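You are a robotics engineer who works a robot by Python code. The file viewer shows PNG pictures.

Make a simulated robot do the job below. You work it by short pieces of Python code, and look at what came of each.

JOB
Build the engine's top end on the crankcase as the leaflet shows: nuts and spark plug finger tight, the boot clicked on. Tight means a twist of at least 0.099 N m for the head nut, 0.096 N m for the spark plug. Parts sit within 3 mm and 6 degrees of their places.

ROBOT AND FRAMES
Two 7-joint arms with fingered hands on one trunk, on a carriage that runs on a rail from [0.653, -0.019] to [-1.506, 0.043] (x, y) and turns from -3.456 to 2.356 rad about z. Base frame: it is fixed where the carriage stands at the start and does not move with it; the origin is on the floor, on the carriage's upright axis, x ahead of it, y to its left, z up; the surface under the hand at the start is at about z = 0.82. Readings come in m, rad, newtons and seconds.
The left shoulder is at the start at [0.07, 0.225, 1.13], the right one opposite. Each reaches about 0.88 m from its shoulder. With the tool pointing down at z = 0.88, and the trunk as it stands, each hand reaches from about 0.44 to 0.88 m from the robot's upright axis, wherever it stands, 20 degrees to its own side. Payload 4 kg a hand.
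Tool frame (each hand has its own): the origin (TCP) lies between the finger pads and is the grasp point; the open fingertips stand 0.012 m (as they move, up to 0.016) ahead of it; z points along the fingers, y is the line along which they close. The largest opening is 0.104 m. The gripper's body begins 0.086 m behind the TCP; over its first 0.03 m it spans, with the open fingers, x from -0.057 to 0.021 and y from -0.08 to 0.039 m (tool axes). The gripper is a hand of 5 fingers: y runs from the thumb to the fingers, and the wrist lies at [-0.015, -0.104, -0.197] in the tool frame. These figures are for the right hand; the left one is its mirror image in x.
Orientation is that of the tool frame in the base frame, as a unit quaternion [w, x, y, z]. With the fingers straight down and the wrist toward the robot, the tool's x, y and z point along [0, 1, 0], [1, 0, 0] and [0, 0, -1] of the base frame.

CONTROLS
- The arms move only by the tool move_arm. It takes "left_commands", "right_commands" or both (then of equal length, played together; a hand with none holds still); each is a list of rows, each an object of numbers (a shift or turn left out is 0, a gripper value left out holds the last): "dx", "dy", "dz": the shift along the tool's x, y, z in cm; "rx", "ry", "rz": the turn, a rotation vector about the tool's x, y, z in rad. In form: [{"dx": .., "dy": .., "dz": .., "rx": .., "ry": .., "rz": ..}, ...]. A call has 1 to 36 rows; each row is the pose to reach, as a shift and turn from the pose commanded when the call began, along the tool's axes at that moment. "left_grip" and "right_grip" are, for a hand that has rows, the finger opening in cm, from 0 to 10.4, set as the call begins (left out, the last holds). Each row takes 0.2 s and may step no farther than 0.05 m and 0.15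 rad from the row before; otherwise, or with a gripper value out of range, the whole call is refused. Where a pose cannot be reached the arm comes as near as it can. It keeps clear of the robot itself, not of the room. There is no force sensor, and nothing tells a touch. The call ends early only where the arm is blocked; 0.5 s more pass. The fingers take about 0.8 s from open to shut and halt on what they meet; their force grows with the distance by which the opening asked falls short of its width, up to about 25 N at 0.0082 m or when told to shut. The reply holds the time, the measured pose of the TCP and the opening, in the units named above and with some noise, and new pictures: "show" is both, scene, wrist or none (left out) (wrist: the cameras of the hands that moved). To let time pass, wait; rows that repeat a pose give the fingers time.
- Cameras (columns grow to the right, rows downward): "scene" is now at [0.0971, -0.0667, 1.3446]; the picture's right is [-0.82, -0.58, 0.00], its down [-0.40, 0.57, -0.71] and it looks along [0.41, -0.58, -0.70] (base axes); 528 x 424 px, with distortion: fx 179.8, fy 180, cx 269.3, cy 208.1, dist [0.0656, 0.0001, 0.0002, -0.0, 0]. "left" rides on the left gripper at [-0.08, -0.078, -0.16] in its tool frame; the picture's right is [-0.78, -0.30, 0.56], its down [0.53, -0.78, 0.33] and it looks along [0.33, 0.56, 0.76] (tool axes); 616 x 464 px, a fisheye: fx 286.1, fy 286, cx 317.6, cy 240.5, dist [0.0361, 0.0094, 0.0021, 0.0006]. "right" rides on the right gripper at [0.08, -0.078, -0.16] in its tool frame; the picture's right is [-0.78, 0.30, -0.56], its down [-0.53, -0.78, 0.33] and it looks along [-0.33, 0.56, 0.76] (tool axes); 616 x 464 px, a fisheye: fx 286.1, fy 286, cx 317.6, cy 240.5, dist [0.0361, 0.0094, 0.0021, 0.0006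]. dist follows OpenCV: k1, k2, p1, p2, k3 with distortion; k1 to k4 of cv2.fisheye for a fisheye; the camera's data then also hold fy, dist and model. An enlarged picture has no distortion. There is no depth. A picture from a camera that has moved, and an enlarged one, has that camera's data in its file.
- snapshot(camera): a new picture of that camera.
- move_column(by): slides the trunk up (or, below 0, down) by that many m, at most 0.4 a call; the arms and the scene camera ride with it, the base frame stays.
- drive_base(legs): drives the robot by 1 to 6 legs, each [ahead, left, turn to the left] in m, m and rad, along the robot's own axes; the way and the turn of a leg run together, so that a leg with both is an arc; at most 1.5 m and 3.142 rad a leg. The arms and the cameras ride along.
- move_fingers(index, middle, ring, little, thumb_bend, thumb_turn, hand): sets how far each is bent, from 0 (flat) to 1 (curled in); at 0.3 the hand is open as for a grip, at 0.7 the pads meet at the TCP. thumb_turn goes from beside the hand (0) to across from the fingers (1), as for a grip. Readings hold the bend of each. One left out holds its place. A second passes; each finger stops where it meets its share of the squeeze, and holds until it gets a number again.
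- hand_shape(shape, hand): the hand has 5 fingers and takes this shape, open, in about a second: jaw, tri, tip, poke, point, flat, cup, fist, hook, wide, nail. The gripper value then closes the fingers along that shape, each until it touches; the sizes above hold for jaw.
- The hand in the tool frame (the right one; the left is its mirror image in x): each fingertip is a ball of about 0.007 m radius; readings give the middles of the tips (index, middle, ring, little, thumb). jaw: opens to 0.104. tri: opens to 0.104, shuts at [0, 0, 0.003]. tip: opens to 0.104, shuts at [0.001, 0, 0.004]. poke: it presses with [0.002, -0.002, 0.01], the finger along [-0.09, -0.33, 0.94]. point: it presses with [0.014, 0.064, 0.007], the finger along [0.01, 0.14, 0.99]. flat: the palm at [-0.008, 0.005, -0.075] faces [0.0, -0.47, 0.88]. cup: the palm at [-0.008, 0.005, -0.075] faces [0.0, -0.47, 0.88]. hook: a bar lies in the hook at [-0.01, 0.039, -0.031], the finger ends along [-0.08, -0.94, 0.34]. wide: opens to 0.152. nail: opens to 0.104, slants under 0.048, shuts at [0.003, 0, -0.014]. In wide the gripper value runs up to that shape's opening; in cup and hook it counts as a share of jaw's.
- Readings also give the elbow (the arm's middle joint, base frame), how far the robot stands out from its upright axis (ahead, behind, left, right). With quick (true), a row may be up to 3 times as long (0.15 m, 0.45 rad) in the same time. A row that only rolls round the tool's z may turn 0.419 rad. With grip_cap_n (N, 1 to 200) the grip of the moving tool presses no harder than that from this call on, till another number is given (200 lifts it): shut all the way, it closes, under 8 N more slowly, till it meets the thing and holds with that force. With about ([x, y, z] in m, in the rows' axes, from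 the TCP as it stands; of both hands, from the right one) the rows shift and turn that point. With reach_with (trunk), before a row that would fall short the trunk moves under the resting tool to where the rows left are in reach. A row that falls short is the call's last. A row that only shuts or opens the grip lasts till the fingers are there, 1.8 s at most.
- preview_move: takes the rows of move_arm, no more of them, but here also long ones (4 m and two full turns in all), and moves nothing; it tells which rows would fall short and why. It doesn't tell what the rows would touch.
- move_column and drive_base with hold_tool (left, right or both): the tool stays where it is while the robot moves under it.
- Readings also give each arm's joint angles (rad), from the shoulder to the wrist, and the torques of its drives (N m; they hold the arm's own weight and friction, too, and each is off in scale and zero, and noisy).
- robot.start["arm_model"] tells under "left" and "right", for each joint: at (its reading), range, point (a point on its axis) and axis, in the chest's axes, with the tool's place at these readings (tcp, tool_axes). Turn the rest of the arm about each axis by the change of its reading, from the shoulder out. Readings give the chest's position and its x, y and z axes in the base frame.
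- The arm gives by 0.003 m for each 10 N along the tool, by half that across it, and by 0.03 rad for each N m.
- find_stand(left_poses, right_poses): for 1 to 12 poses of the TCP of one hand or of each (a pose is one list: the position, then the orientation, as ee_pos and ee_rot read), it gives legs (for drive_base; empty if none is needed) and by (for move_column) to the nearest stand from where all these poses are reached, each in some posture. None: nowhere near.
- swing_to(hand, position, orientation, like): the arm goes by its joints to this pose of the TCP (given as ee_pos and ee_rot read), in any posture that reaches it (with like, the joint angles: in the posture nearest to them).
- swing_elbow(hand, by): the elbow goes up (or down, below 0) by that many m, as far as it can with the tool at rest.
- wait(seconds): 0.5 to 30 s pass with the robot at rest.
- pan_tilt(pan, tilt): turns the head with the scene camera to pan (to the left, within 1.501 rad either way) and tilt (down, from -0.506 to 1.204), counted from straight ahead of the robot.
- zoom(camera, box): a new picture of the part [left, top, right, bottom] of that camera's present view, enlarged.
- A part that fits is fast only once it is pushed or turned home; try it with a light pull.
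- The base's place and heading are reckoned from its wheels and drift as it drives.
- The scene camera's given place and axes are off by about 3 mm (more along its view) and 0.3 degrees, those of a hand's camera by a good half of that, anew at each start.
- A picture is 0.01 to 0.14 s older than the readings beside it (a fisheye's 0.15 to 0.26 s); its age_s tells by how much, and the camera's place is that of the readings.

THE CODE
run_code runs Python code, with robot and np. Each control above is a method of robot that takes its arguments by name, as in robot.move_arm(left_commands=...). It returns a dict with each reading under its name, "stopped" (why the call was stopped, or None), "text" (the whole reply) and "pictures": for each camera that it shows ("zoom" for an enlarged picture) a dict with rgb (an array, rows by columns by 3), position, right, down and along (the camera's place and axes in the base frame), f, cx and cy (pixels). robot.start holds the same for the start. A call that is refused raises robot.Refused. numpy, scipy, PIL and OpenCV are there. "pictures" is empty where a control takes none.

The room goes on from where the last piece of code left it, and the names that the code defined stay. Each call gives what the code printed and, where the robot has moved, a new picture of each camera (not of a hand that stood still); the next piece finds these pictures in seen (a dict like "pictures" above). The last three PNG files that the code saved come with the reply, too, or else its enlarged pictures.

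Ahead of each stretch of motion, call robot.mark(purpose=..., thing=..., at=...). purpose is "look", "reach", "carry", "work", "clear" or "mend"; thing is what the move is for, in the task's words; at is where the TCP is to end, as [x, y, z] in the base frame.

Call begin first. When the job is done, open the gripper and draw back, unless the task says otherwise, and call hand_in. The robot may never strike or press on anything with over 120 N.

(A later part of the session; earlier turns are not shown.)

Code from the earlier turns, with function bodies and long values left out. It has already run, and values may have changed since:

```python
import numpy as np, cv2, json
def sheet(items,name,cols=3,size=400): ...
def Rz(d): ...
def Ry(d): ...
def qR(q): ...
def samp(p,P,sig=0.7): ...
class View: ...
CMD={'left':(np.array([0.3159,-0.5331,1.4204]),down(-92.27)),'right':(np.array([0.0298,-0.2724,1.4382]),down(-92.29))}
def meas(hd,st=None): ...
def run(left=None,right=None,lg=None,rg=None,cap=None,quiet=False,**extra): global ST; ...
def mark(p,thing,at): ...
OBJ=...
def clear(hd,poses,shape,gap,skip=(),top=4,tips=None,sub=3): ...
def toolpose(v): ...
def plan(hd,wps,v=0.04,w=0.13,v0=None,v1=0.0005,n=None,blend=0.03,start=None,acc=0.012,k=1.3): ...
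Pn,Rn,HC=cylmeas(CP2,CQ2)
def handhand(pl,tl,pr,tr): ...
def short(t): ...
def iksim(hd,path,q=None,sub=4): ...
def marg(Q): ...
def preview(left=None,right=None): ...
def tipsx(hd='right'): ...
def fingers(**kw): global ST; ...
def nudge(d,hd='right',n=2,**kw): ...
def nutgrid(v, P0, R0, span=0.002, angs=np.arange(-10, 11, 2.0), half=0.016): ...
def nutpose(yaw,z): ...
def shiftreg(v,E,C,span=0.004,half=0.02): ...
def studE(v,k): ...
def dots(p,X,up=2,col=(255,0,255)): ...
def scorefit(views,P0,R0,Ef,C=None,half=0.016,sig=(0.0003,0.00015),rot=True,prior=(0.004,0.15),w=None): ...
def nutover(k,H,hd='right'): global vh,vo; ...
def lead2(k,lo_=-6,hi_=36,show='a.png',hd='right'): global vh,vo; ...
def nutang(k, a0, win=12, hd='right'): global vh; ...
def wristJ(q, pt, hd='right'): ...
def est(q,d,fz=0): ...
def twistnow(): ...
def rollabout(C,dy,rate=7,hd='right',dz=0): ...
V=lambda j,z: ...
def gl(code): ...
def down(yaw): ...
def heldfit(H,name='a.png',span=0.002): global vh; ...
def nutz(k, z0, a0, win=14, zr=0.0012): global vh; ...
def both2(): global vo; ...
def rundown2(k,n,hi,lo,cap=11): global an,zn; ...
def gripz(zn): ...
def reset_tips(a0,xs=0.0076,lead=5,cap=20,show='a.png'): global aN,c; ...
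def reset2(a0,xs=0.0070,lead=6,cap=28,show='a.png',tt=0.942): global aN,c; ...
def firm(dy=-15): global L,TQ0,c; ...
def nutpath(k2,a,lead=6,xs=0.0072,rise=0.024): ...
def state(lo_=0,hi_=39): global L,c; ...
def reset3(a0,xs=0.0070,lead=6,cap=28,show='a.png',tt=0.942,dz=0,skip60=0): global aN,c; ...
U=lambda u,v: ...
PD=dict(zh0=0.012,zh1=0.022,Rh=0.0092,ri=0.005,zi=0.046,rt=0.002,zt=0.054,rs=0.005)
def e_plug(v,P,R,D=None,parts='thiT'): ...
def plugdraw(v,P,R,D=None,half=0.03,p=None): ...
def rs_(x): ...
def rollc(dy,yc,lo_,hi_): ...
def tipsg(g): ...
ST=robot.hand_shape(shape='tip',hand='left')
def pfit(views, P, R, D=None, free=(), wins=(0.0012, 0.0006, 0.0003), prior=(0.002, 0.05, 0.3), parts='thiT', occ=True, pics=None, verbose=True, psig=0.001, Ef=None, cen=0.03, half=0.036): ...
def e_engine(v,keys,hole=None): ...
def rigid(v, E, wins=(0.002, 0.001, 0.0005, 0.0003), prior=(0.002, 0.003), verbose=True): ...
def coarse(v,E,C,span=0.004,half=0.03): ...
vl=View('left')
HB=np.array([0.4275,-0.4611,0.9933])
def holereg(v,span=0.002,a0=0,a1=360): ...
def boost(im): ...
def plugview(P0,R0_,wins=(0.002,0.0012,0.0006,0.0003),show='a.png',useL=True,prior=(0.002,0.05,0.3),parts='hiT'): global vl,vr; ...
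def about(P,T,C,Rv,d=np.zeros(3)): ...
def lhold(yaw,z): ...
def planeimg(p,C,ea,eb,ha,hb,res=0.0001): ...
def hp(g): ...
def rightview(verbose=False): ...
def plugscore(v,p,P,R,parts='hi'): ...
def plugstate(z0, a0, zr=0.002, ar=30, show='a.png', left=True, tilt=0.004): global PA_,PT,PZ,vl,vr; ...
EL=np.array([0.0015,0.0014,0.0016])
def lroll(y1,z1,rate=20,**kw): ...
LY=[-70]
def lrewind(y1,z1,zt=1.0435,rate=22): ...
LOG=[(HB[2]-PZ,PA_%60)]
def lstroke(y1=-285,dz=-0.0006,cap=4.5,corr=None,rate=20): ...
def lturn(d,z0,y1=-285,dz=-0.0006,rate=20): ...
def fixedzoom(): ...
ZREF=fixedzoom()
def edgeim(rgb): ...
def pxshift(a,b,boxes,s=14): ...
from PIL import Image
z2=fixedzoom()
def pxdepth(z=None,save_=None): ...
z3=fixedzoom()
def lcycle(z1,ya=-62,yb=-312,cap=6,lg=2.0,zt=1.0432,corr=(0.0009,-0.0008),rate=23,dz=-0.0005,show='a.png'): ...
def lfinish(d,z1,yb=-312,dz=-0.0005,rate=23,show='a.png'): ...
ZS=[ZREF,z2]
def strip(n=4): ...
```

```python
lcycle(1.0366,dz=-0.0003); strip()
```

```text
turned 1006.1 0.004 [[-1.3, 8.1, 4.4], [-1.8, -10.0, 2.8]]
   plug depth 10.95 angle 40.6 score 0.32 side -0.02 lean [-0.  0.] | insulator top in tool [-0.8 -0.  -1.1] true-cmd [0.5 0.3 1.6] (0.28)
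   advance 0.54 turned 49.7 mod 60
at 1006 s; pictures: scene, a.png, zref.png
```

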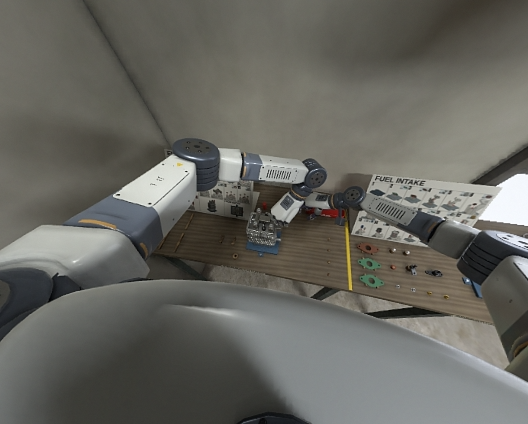

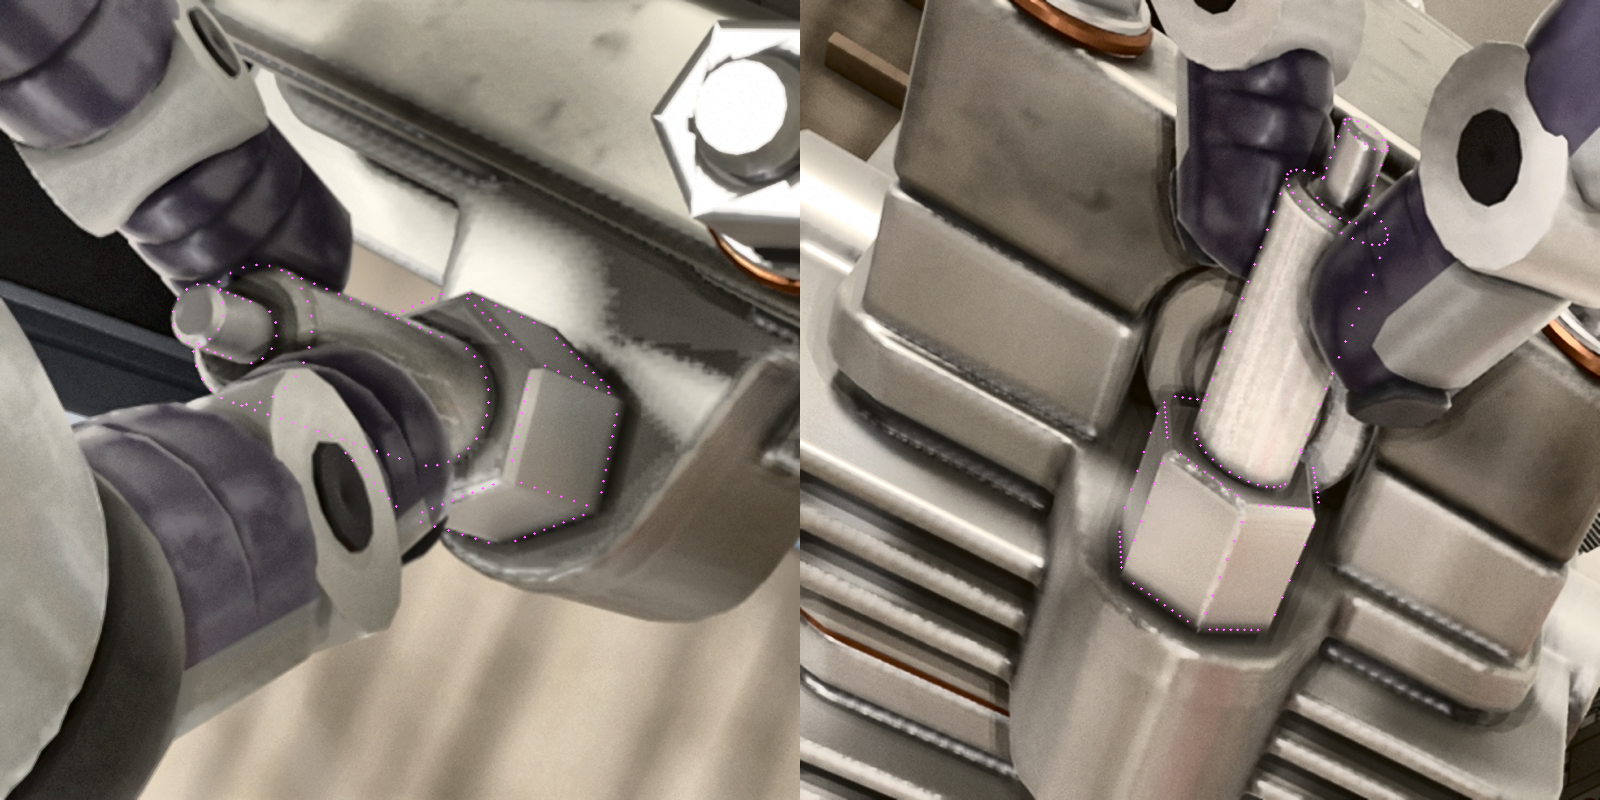

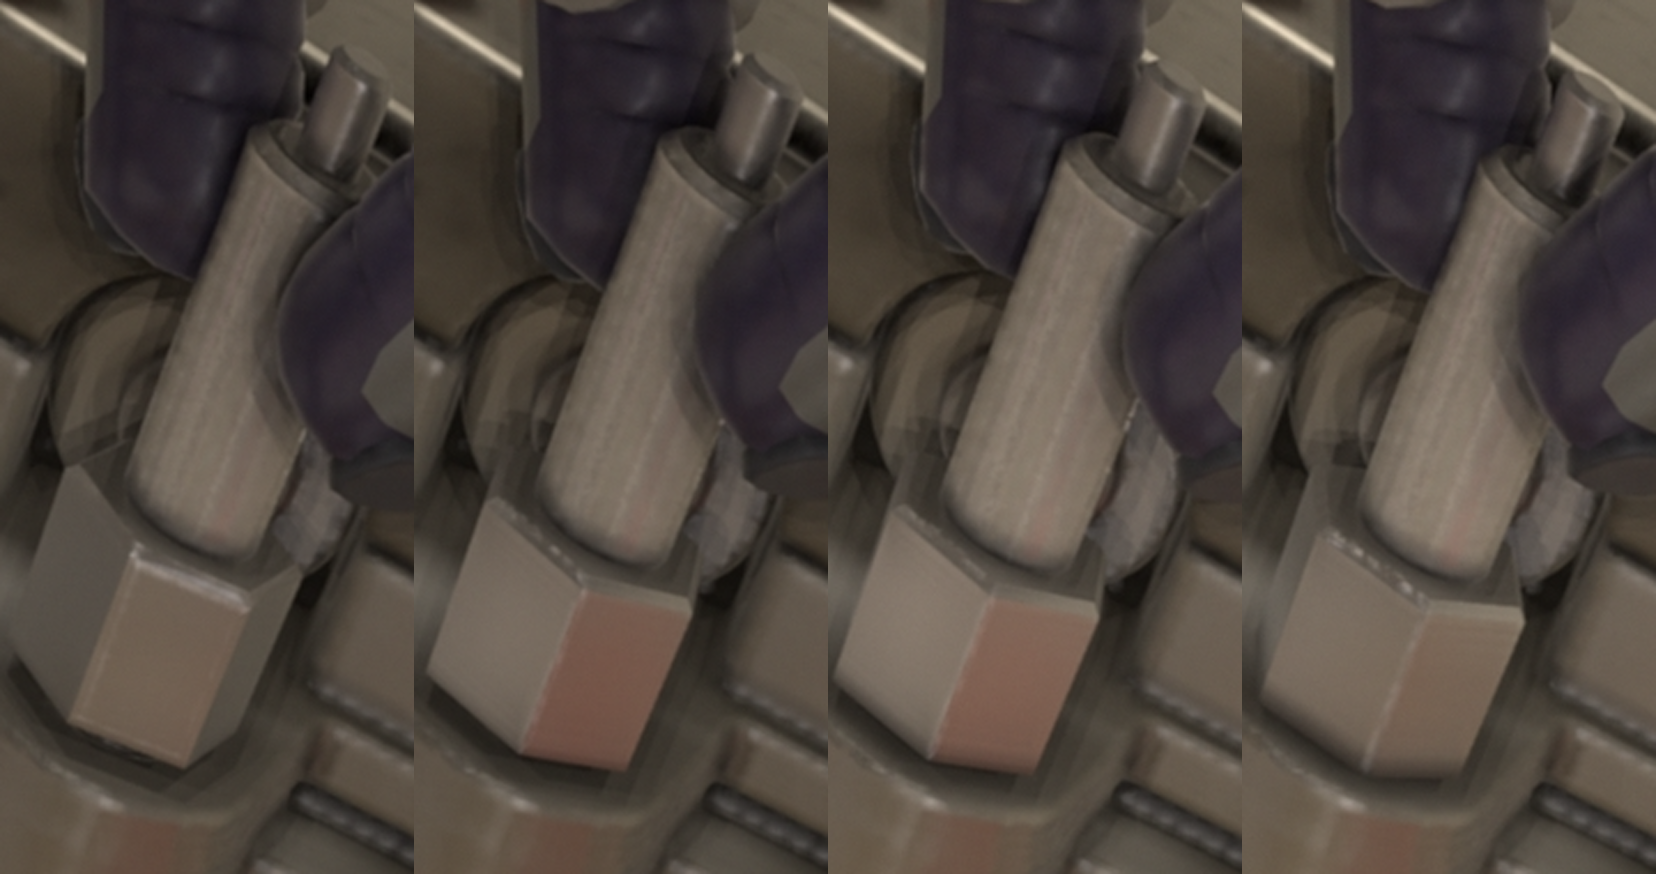

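```python
if lcycle(1.0364,yb=-282,dz=-0.0003,show=None):
    a1=PA_; lroll(-312,1.0360); plugstate(PZ,PA_-15,zr=0.0006,ar=22,tilt=0.0015); print('followed',round(a1-PA_,1),'of 30'); ZS.append(fixedzoom())
strip()
```

```text
turned 1015.0 0.0038 [[-1.2, 5.5, 4.1], [-7.8, -3.1, 0.7]]
   plug depth 11.06 angle 14.5 score 0.31 side -0.04 lean [-0.  0.] | insulator top in tool [ 2.1 -3.6 -3.4] true-cmd [ 4.8  2.8 -0.7] (0.22)
   advance 0.11 turned 26.1 mod 60
yaw -312 t 1015.9 gap 0.0036 tips [[-1.2, 5.5, 4.1], [-7.7, -1.2, -0.2]] hand off [ 5.5 -1.1 -0.4]
   plug depth 11.06 angle 14.3 score 0.32 side -0.05 lean [-0.001  0.002] | insulator top in tool [ 3.3 -2.6 -2.5] true-cmd [ 5.3 -0.4  0.4] (0.23)
followed 0.3 of 30
at 1016 s; pictures: scene, left, a.png, zref.png
```

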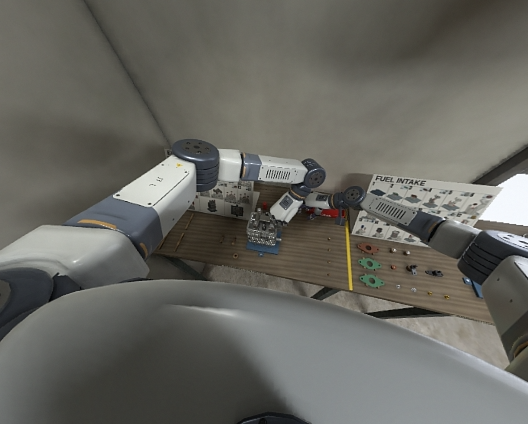

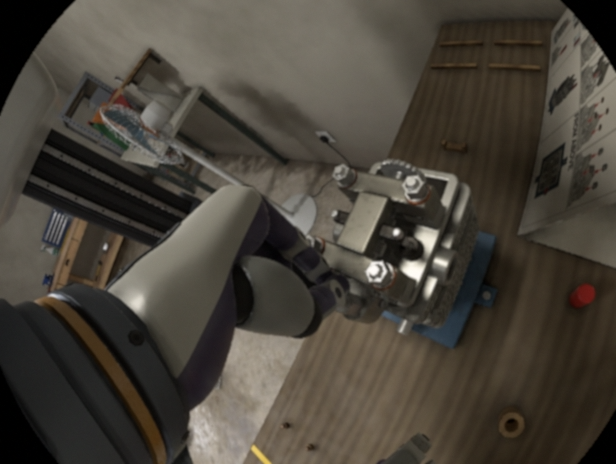

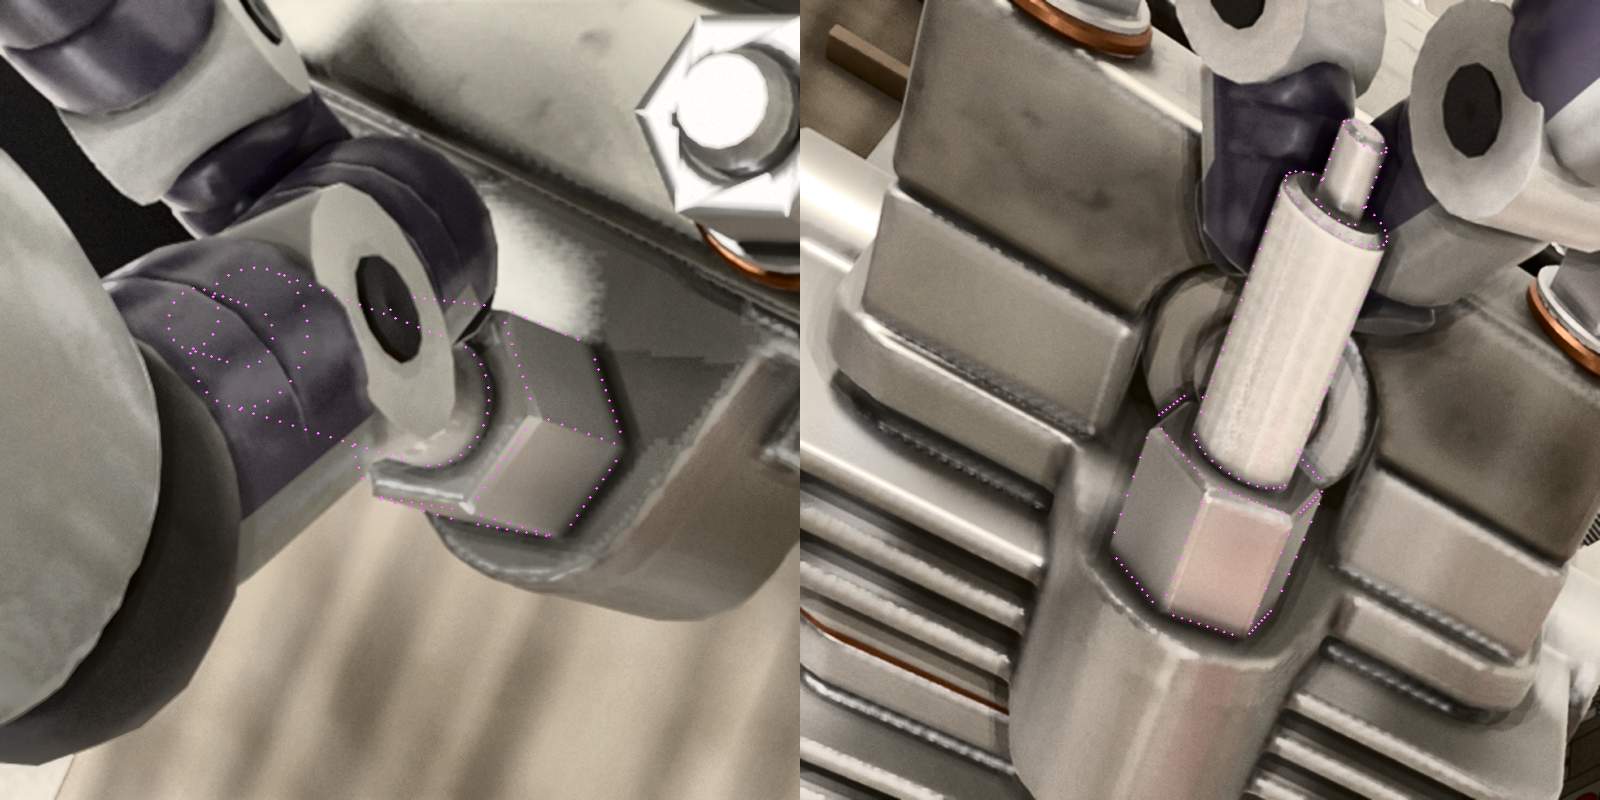

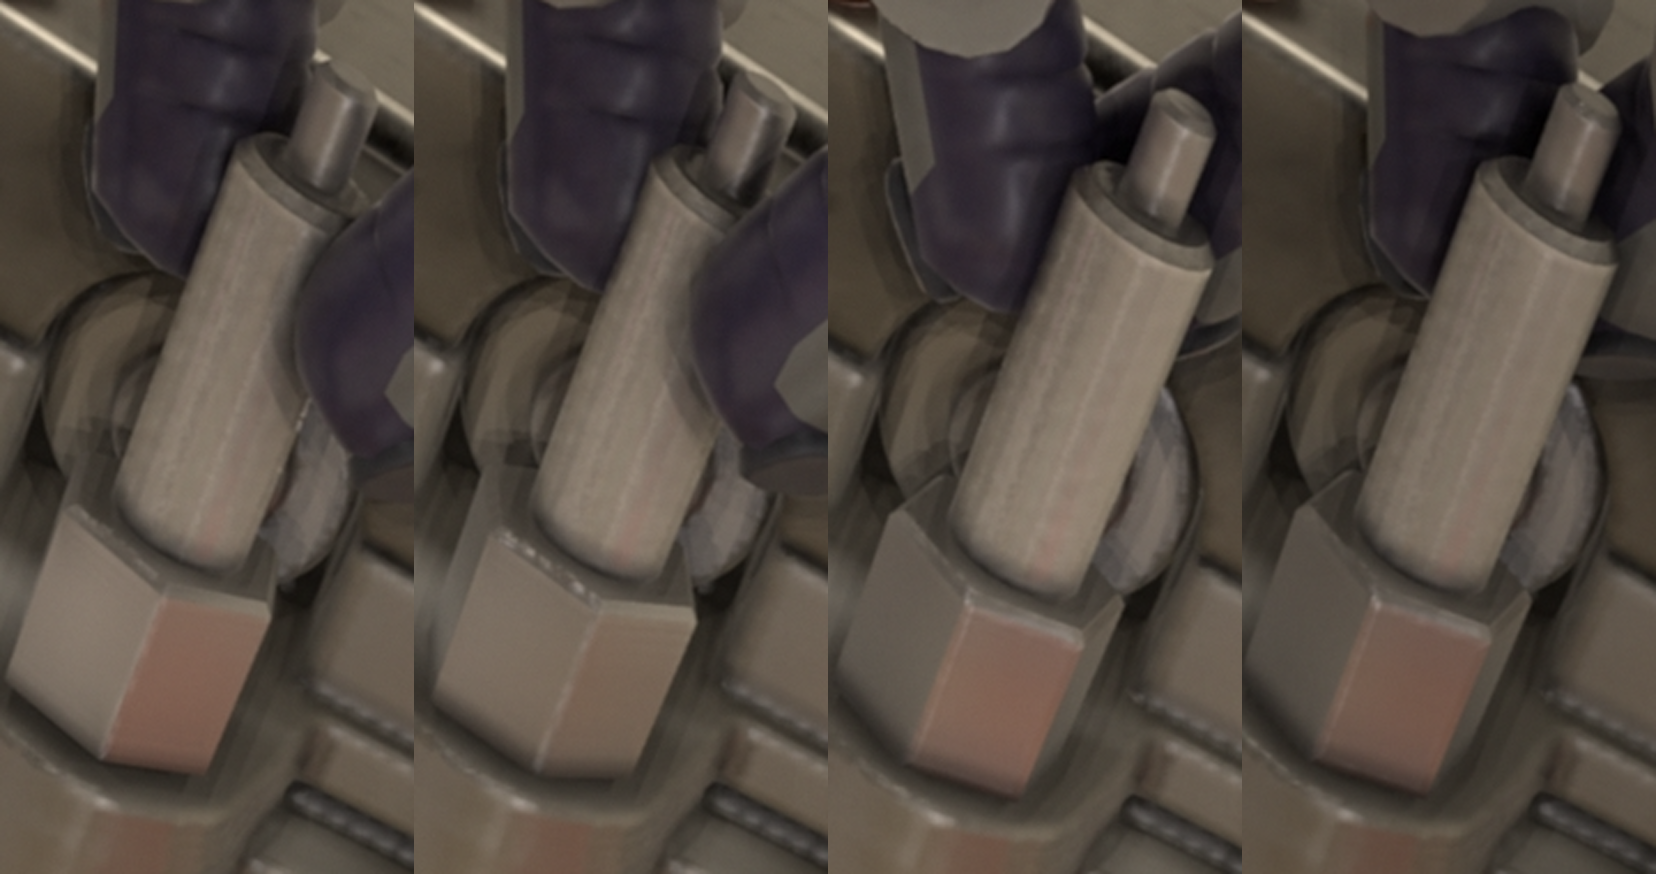

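```python
OBJ.pop('plug',None)
def ftips(g,xi=5.5,xt=0.0):   # right-hand coordinates
    t=np.array(ST['right_fingertips']).copy(); t[0]=[xi/1000,g/2+.007,.0048]; t[4]=[xt/1000,-g/2-.007,.0035]; return t
PH=np.array([-0.0030,-0.0008,0.004])     # middle between the ball centres, left tool
def hexpose(yaw,lean,z=1.0035,ph=None,e=None):
    T=down(yaw)@Ry(lean); return np.r_[HB[:2],z]-T@(PH if ph is None else ph)-(EL if e is None else e),T
for lean in (0,-10,-18,-25):
    print('lean',lean,'wrist dir',np.round(-hexpose(90,lean)[1][:,2],2))
    for yaw in (140,130,120,110,90,70,60,50):
        p=hexpose(yaw,lean,e=np.zeros(3)); print('  ',yaw,clear('left',[p],'tip',0,tips=ftips(0.025),top=2,skip=('boss',)),clear('left',[p],'tip',0,tips=ftips(0.013),top=1,skip=('boss',)),handhand(p,ftips(0.025),CMD['right'],np.array(ST['right_fingertips']))[0])
```

```text
lean 0 wrist dir [-0. -0.  1.]
   140 [(-6.2, 'railR', 'thumb'), (-1.5, 'cam', 'thumb')] [(-2.8, 'railR', 'thumb')] 63.1
   130 [(-3.4, 'railR', 'thumb'), (-0.1, 'nutBR', 'thumb')] [(-0.5, 'railR', 'thumb')] 68.1
   120 [(-0.1, 'railR', 'thumb'), (1.1, 'nutBR', 'thumb')] [(2.2, 'railR', 'thumb')] 71.9
   110 [(3.4, 'railR', 'thumb'), (3.7, 'nutBR', 'thumb')] [(5.0, 'railR', 'thumb')] 72.0
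   90 [(6.8, 'nutFR', 'f0'), (7.2, 'railR', 'f0')] [(6.6, 'nutFR', 'f0')] 66.5
   70 [(-3.6, 'nutFR', 'f0'), (-2.1, 'railR', 'f0')] [(-2.1, 'nutFR', 'f0')] 64.5
   60 [(-7.2, 'nutFR', 'f0'), (-6.0, 'railR', 'f0')] [(-4.7, 'nutFR', 'f0')] 63.2
   50 [(-8.6, 'railR', 'f0'), (-7.6, 'nutFR', 'f0')] [(-7.0, 'railR', 'f0')] 64.1
lean -10 wrist dir [-0.17  0.    0.98]
   140 [(-3.4, 'railR', 'thumb'), (-0.9, 'pedBR', 'thumb')] [(0.0, 'railR', 'thumb')] 47.6
   130 [(0.0, 'railR', 'thumb'), (1.5, 'nutBR', 'thumb')] [(2.9, 'railR', 'thumb')] 52.0
   120 [(3.7, 'railR', 'thumb'), (4.9, 'nutBR', 'thumb')] [(6.0, 'railR', 'thumb')] 53.3
   110 [(7.6, 'railR', 'thumb'), (8.2, 'pedBR', 'thumb')] [(9.2, 'railR', 'thumb')] 52.9
   90 [(10.0, 'headtop', 'f0'), (10.1, 'pedFR', 'f0')] [(9.9, 'headtop', 'f0')] 49.5
   70 [(2.4, 'railR', 'f0'), (2.8, 'nutFR', 'f0')] [(3.6, 'railR', 'f0')] 53.4
   60 [(-2.3, 'nutFR', 'f0'), (-2.0, 'railR', 'f0')] [(-0.5, 'nutFR', 'f0')] 56.5
   50 [(-6.2, 'nutFR', 'f0'), (-5.7, 'railR', 'f0')] [(-3.7, 'nutFR', 'f0')] 52.0
lean -18 wrist dir [-0.31  0.    0.95]
   140 [(-1.2, 'railR', 'thumb'), (-0.5, 'pedBR', 'thumb')] [(2.2, 'railR', 'thumb')] 35.3
   130 [(2.0, 'railR', 'thumb'), (2.1, 'pedBR', 'thumb')] [(5.5, 'railR', 'thumb')] 37.5
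   120 [(5.0, 'pedBR', 'thumb'), (5.2, 'railR', 'thumb')] [(8.2, 'railR', 'thumb')] 38.1
   110 [(8.2, 'pedBR', 'thumb'), (8.4, 'headtop', 'thumb')] [(10.2, 'headtop', 'thumb')] 36.7
   90 [(10.1, 'pedFR', 'f0'), (10.2, 'headtop', 'f0')] [(9.9, 'pedFR', 'f0')] 36.3
   70 [(3.3, 'pedFR', 'f0'), (3.6, 'railR', 'f0')] [(5.2, 'pedFR', 'f0')] 44.3
   60 [(0.2, 'pedFR', 'f0'), (0.2, 'railR', 'f0')] [(2.8, 'railR', 'f0')] 38.8
   50 [(-3.2, 'railR', 'f0'), (-2.8, 'nutFR', 'f0')] [(-0.9, 'railR', 'f0')] 27.2
lean -25 wrist dir [-0.42  0.    0.91]
   140 [(-0.6, 'pedBR', 'thumb'), (-0.5, 'railR', 'thumb')] [(3.9, 'railR', 'thumb')] 24.5
   130 [(2.0, 'pedBR', 'thumb'), (2.5, 'railR', 'thumb')] [(6.2, 'railR', 'thumb')] 25.4
   120 [(5.0, 'pedBR', 'thumb'), (5.7, 'headtop', 'thumb')] [(8.1, 'headtop', 'thumb')] 24.1
   110 [(8.1, 'headtop', 'thumb'), (8.1, 'pedBR', 'thumb')] [(9.9, 'headtop', 'thumb')] 22.3
   90 [(10.1, 'pedFR', 'f0'), (10.3, 'railR', 'f0')] [(10.0, 'pedFR', 'f0')] 25.3
   70 [(3.3, 'pedFR', 'f0'), (3.7, 'railR', 'f0')] [(5.2, 'pedFR', 'f0')] 22.1
   60 [(0.2, 'pedFR', 'f0'), (0.8, 'railR', 'f0')] [(3.1, 'pedFR', 'f0')] 16.9
   50 [(-2.5, 'pedFR', 'f0'), (-2.3, 'railR', 'f0')] [(1.1, 'railR', 'f0')] 5.0
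at 1016 s; pictures: none, as the robot has not moved
```

```python
OBJ['ins']=('cyl',HB[:2].copy(),0.005,1.009,1.0372); OBJ['term']=('cyl',HB[:2].copy(),0.0021,1.036,1.0442); OBJ['hex']=('cyl',HB[:2].copy(),0.0088,0.9935,1.010)
LEAN=-18
PH=np.array([-0.0042,-0.0008,0.004])
P0,T0=CMD['left']
pre=[(P0+[0.002,0,0.0015],T0),(P0+[0.002,0,0.0045],T0),(P0+[0.001,0,0.007],Rz(4)@T0)]
wps=[hexpose(75,-6,1.0395,ph=np.array([-0.001,-0.0008,0.004])),hexpose(105,LEAN,1.026),hexpose(122,LEAN,1.012),hexpose(128,LEAN,1.0035)]
ps=pre+plan('left',[(P,T,0.006) for P,T in wps],v=0.008,w=0.135,start=pre[-1],v0=0.004)
print(len(ps),short(preview(left=ps+[hexpose(y,LEAN) for y in (110,90,75,60)])))
tr=[(P+EL,T) for P,T in ps]
print(clear('left',tr[2:],'tip',0.026,tips=tipsg(0.026),top=6,skip=('boss',)))
for p in tr[:8]: print(clear('left',[p],'tip',0.026,tips=tipsg(0.026),top=2))
Q,w_=iksim('left',ps+[hexpose(y,LEAN) for y in (110,90,75,60)]); print(marg(Q),w_,Q[len(ps)-1].round(2),Q[-1].round(2))
print(min(handhand(p,tipsg(0.026),CMD['right'],np.array(ST['right_fingertips']))[0] for p in tr))
```

```text
15 every row is in reach
[(1.8, 'nutFR', 'f0'), (3.4, 'pedBR', 'thumb'), (3.4, 'railR', 'thumb'), (3.9, 'hex', 'thumb'), (4.9, 'studFR', 'f0'), (5.2, 'headtop', 'thumb')]
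[(-2.0, 'railR', 'f0'), (-0.6, 'nutFR', 'f0')]
[(0.5, 'nutFR', 'f0'), (0.6, 'railR', 'f0')]
[(1.8, 'nutFR', 'f0'), (3.8, 'railR', 'f0')]
[(3.3, 'nutFR', 'f0'), (5.4, 'railR', 'f0')]
[(5.7, 'nutFR', 'f0'), (7.2, 'ins', 'thumb')]
[(7.6, 'ins', 'thumb'), (8.5, 'nutFR', 'f0')]
[(7.6, 'ins', 'thumb'), (10.5, 'term', 'thumb')]
[(7.8, 'ins', 'thumb'), (10.9, 'term', 'thumb')]
[1.69 0.35 0.69 0.91 0.96 0.16 0.37] 0.0 [ 1.13  0.19 -1.61  1.01  1.91 -1.56 -1.56] [ 1.23 -0.05 -1.88  1.09  1.61 -1.84 -2.31]
36.6
at 1016 s; pictures: scene
```

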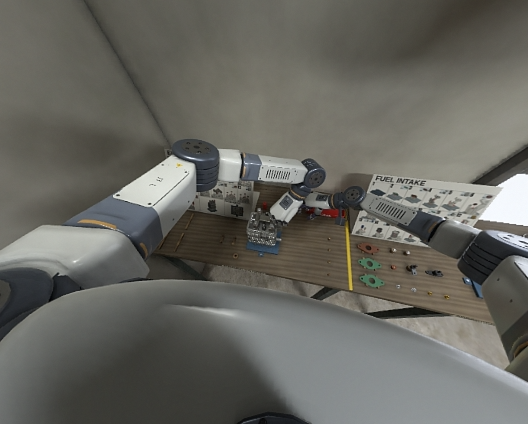

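```python
mark('reach','spark plug',ps[-1][0]+EL)
print(clear('left',tr[:5],'tip',0.016,tips=tipsg(0.016),top=3))
if run(left=ps[:5],lg=1.6,cap=200,quiet=True):
    print(ST['t'],tipsx('left'),np.round((meas('left')[0]-CMD['left'][0])*1000,1),ST['left_joint torques'])
    tp=np.array(tipsx('left'))
    if abs(tp[1,0])<3 and tp[1,1]<-12:
        run(left=ps[5:],lg=2.6,quiet=True); print(ST['t'],tipsx('left'),np.round((meas('left')[0]-CMD['left'][0])*1000,1),ST['left_joint torques'])
plugstate(PZ,PA_,zr=0.0012,ar=10,tilt=0.0015); ZS.append(fixedzoom()); strip()
```

```text
[(0.2, 'ins', 'thumb'), (0.5, 'railR', 'f0'), (3.1, 'term', 'thumb')]
1017.6 [[0.5, 15.2, 3.8], [0.8, -15.5, 2.9]] [0.8 1.1 3.2] [15.49, -3.67, 5.63, 2.36, 0.62, -0.88, -0.01]
1020.1 [[-1.4, 20.8, 4.1], [0.1, -20.5, 3.0]] [1.2 0.1 2. ] [15.39, -2.78, 5.18, 2.06, 0.96, -0.71, -0.09]
   right view shift [-0.31 -1.91 -0.66] 0.5
   plug depth 12.43 angle 15.9 score 0.18 side -0.34 lean [ 0. -0.] | insulator top in tool [-15.6  -1.  -25.8] true-cmd [0.1 0.2 2.2] (0.37)
at 1020 s; pictures: scene, left, a.png, zref.png
```

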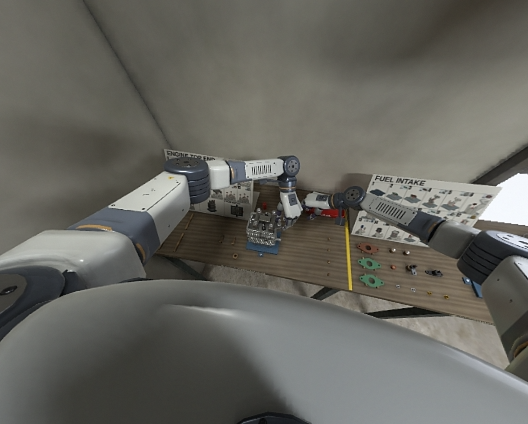

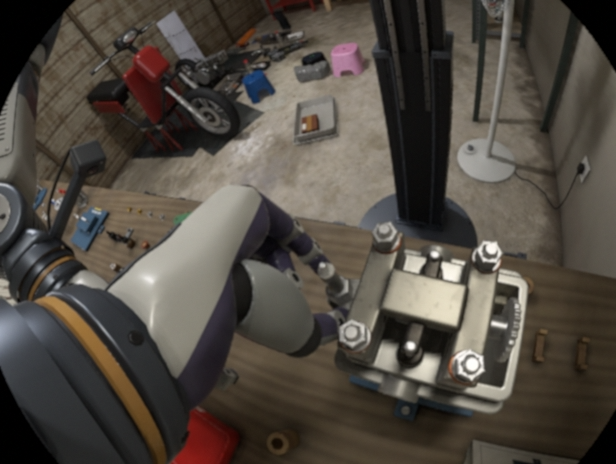

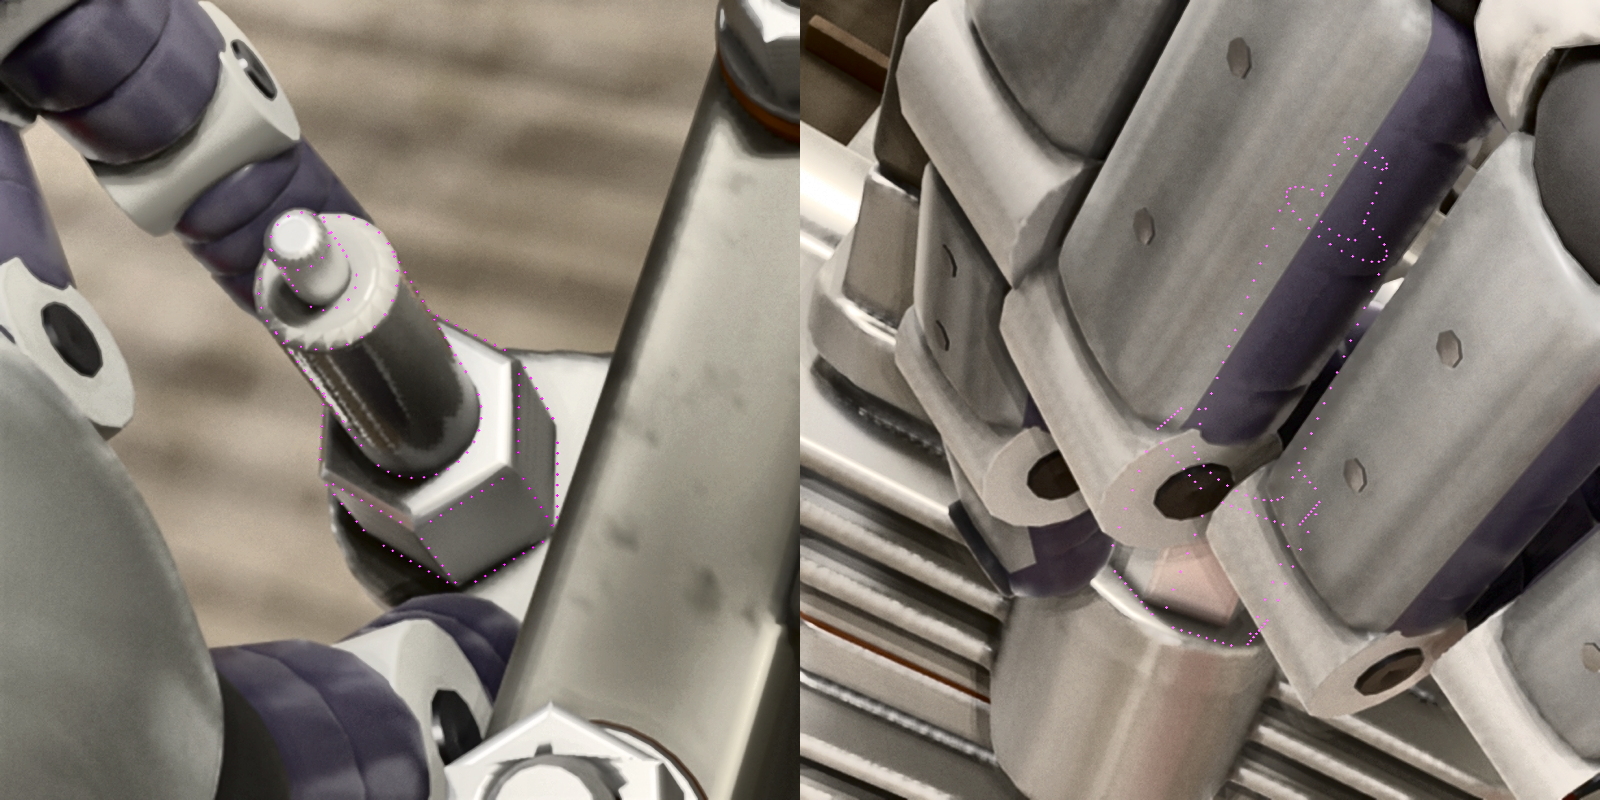

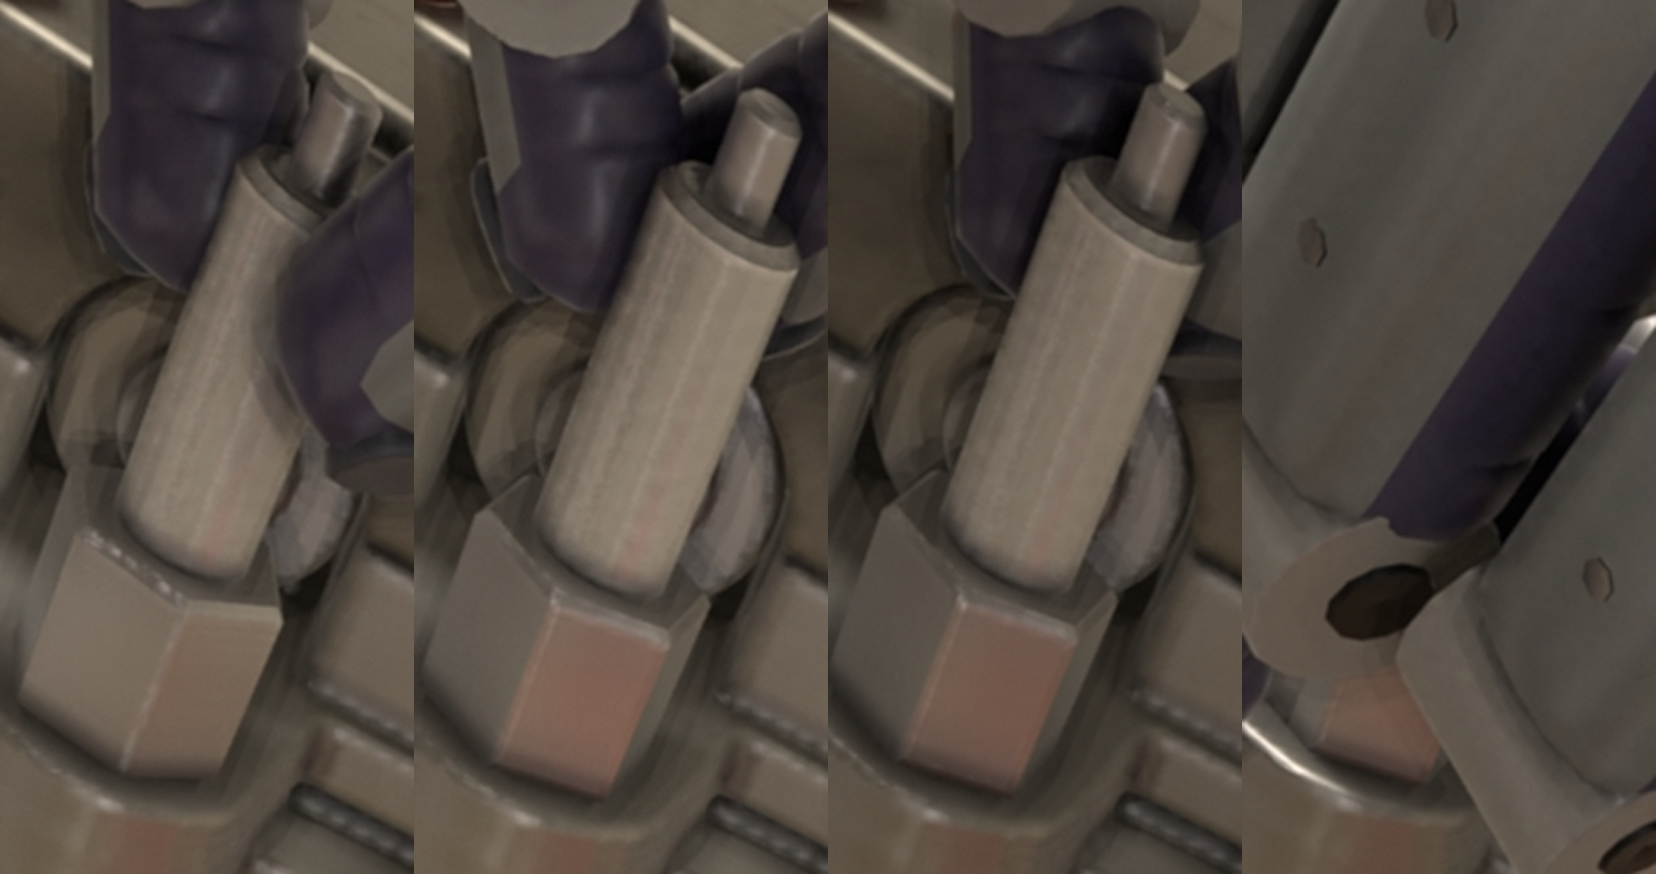

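```python
PZ=HB[2]-0.0117; PA_=14.3
def lplug(a0=None,ar=12,show='a.png',verbose=True):
    global vl,PA_,HC,LQ
    a0=PA_ if a0 is None else a0; vl=View('left'); P=np.r_[HB[:2],PZ]; R=Rz(a0)
    E,ok=e_plug(vl,P,R,PD,'iT'); sh,sc=coarse(vl,[(P+R@e[0],R@e[1]) for e,o_ in zip(E,ok) if o_],P+[0,0,0.04],span=0.006,half=0.03)
    p=vl.look(P+[0,0,0.028],0.026); best=(-1,a0)
    for a in np.arange(a0-ar,a0+ar+.1,1.5):
        X,nn=plugscore(vl,p,P,Rz(a),'h'); A=samp(p,X+nn*0.0003,0.9); B=samp(p,X-nn*0.0003,0.9); pur=lambda I:(I[...,2]>I[...,1]*1.04+1)
        s=np.where(pur(A)|pur(B),0.2,np.sqrt(np.linalg.norm(A-B,axis=-1)/(A.mean(-1)+B.mean(-1)+60))).mean()
        if s>best[0]: best=(s,a)
    Pf,R,D,_=pfit([vl],P,Rz(best[1]),wins=(0.0008,0.0005,0.0003),prior=([0.001,0.001,0.0002],0.004,0.1),parts='hiT',pics=[p],verbose=False,cen=0.025)
    PA_=best[1]+(np.degrees(np.arctan2(R[1,0],R[0,0]))-best[1]+180)%360-180; Pt,Tt=toolpose(vl); tp=np.array(ST['left_fingertips'])[[0,4]]; W=Pt+tp@Tt.T-Pf
    N=PA_+60*np.round((np.degrees(np.arctan2(*(W[0]-W[1])[1::-1]))-PA_)/60) if FN[0] is None else PA_+FN[0]; n_=np.array([np.cos(np.radians(N)),np.sin(np.radians(N)),0]); t_=np.array([n_[1],-n_[0],0])
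    HC=Tt.T@(Pf+[0,0,W[:,2].mean()]-Pt); LQ=dict(N=N,W=W,sh=Pt-(Pf-P)-CMD['left'][0])
    if verbose: print('   plug angle %.1f (coarse %.1f, %.2f, %.2f) flat normal %.1f | hex middle in tool %s | index: out %.1f along %.1f z %.1f | thumb: out %.1f along %.1f z %.1f | true-cmd %s'%(PA_,best[1],best[0],sc,N,np.round(HC*1000,1),W[0]@n_*1e3,W[0]@t_*1e3,W[0,2]*1e3-12,-W[1]@n_*1e3,-W[1]@t_*1e3,W[1,2]*1e3-12,np.round(LQ['sh']*1000,1)))
    if show:
        E,ok=e_plug(vl,Pf,R,PD,'hiT'); sheet([boost(dots(p,Pf+np.array([e[0] for e in E])[ok]@R.T)),boost(fixedzoom()['rgb'])],show,2,800)
FN=[120]
mark('work','spark plug',CMD['left'][0]+EL)
fingers(hand='left',index=0.605,thumb_bend=0.60,thumb_turn=0.985)
lplug()
```

```text
{'hand': 'left', 'index': 0.605, 'thumb_bend': 0.6, 'thumb_turn': 0.985} t 1021.1 None gap 0.0261 shape fingers tips [[-5.8, 20.0, 3.9], [-0.1, -21.6, 3.8]] hand off (tool) [-0.9 -0.2 -1.4] tq [0.65, -0.84, -0.02] bend [0.6, 0.93, 0.95, 0.96, 0.6, 1.0]
   plug angle 15.1 (coarse 17.3, 0.38, 0.38) flat normal 135.1 | hex middle in tool [-5.5 -1.5  4.7] | index: out 21.3 along 2.8 z 11.6 | thumb: out 19.3 along 7.9 z 10.1 | true-cmd [-0.   1.1  2.8]
at 1025 s; pictures: scene, a.png
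```

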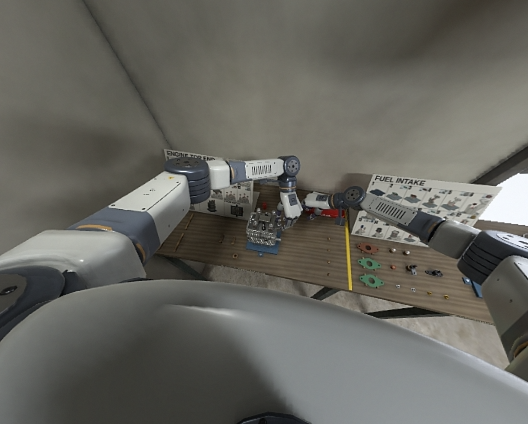

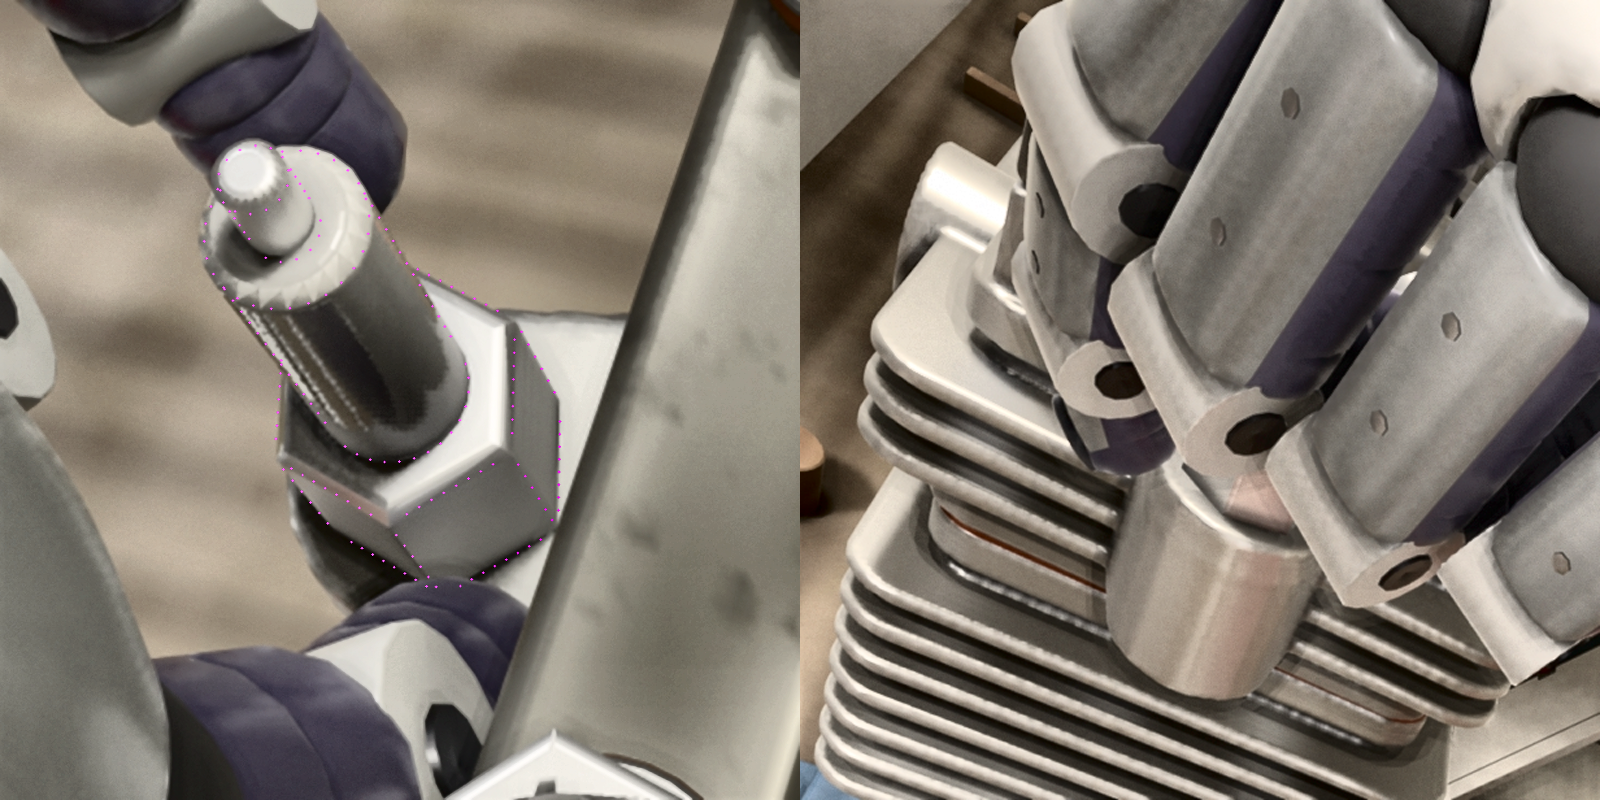

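```python
fingers(hand='left',index=0.62,thumb_bend=0.615,thumb_turn=0.952)
lplug(ar=4)
```

```text
{'hand': 'left', 'index': 0.62, 'thumb_bend': 0.615, 'thumb_turn': 0.952} t 1029.3 None gap 0.0214 shape fingers tips [[-5.8, 16.8, 3.2], [-6.1, -18.4, 2.9]] hand off (tool) [ 1.   2.  -3.8] tq [0.35, -1.3, 0.05] bend [0.62, 0.93, 0.95, 0.96, 0.62, 0.98]
   plug angle 15.4 (coarse 15.6, 0.38, 0.39) flat normal 135.4 | hex middle in tool [-7.  -2.3  3.4] | index: out 19.1 along 1.3 z 12.4 | thumb: out 15.8 along 3.2 z 12.8 | true-cmd [-1.4  1.   2.8]
at 1029 s; pictures: scene, left, a.png
```

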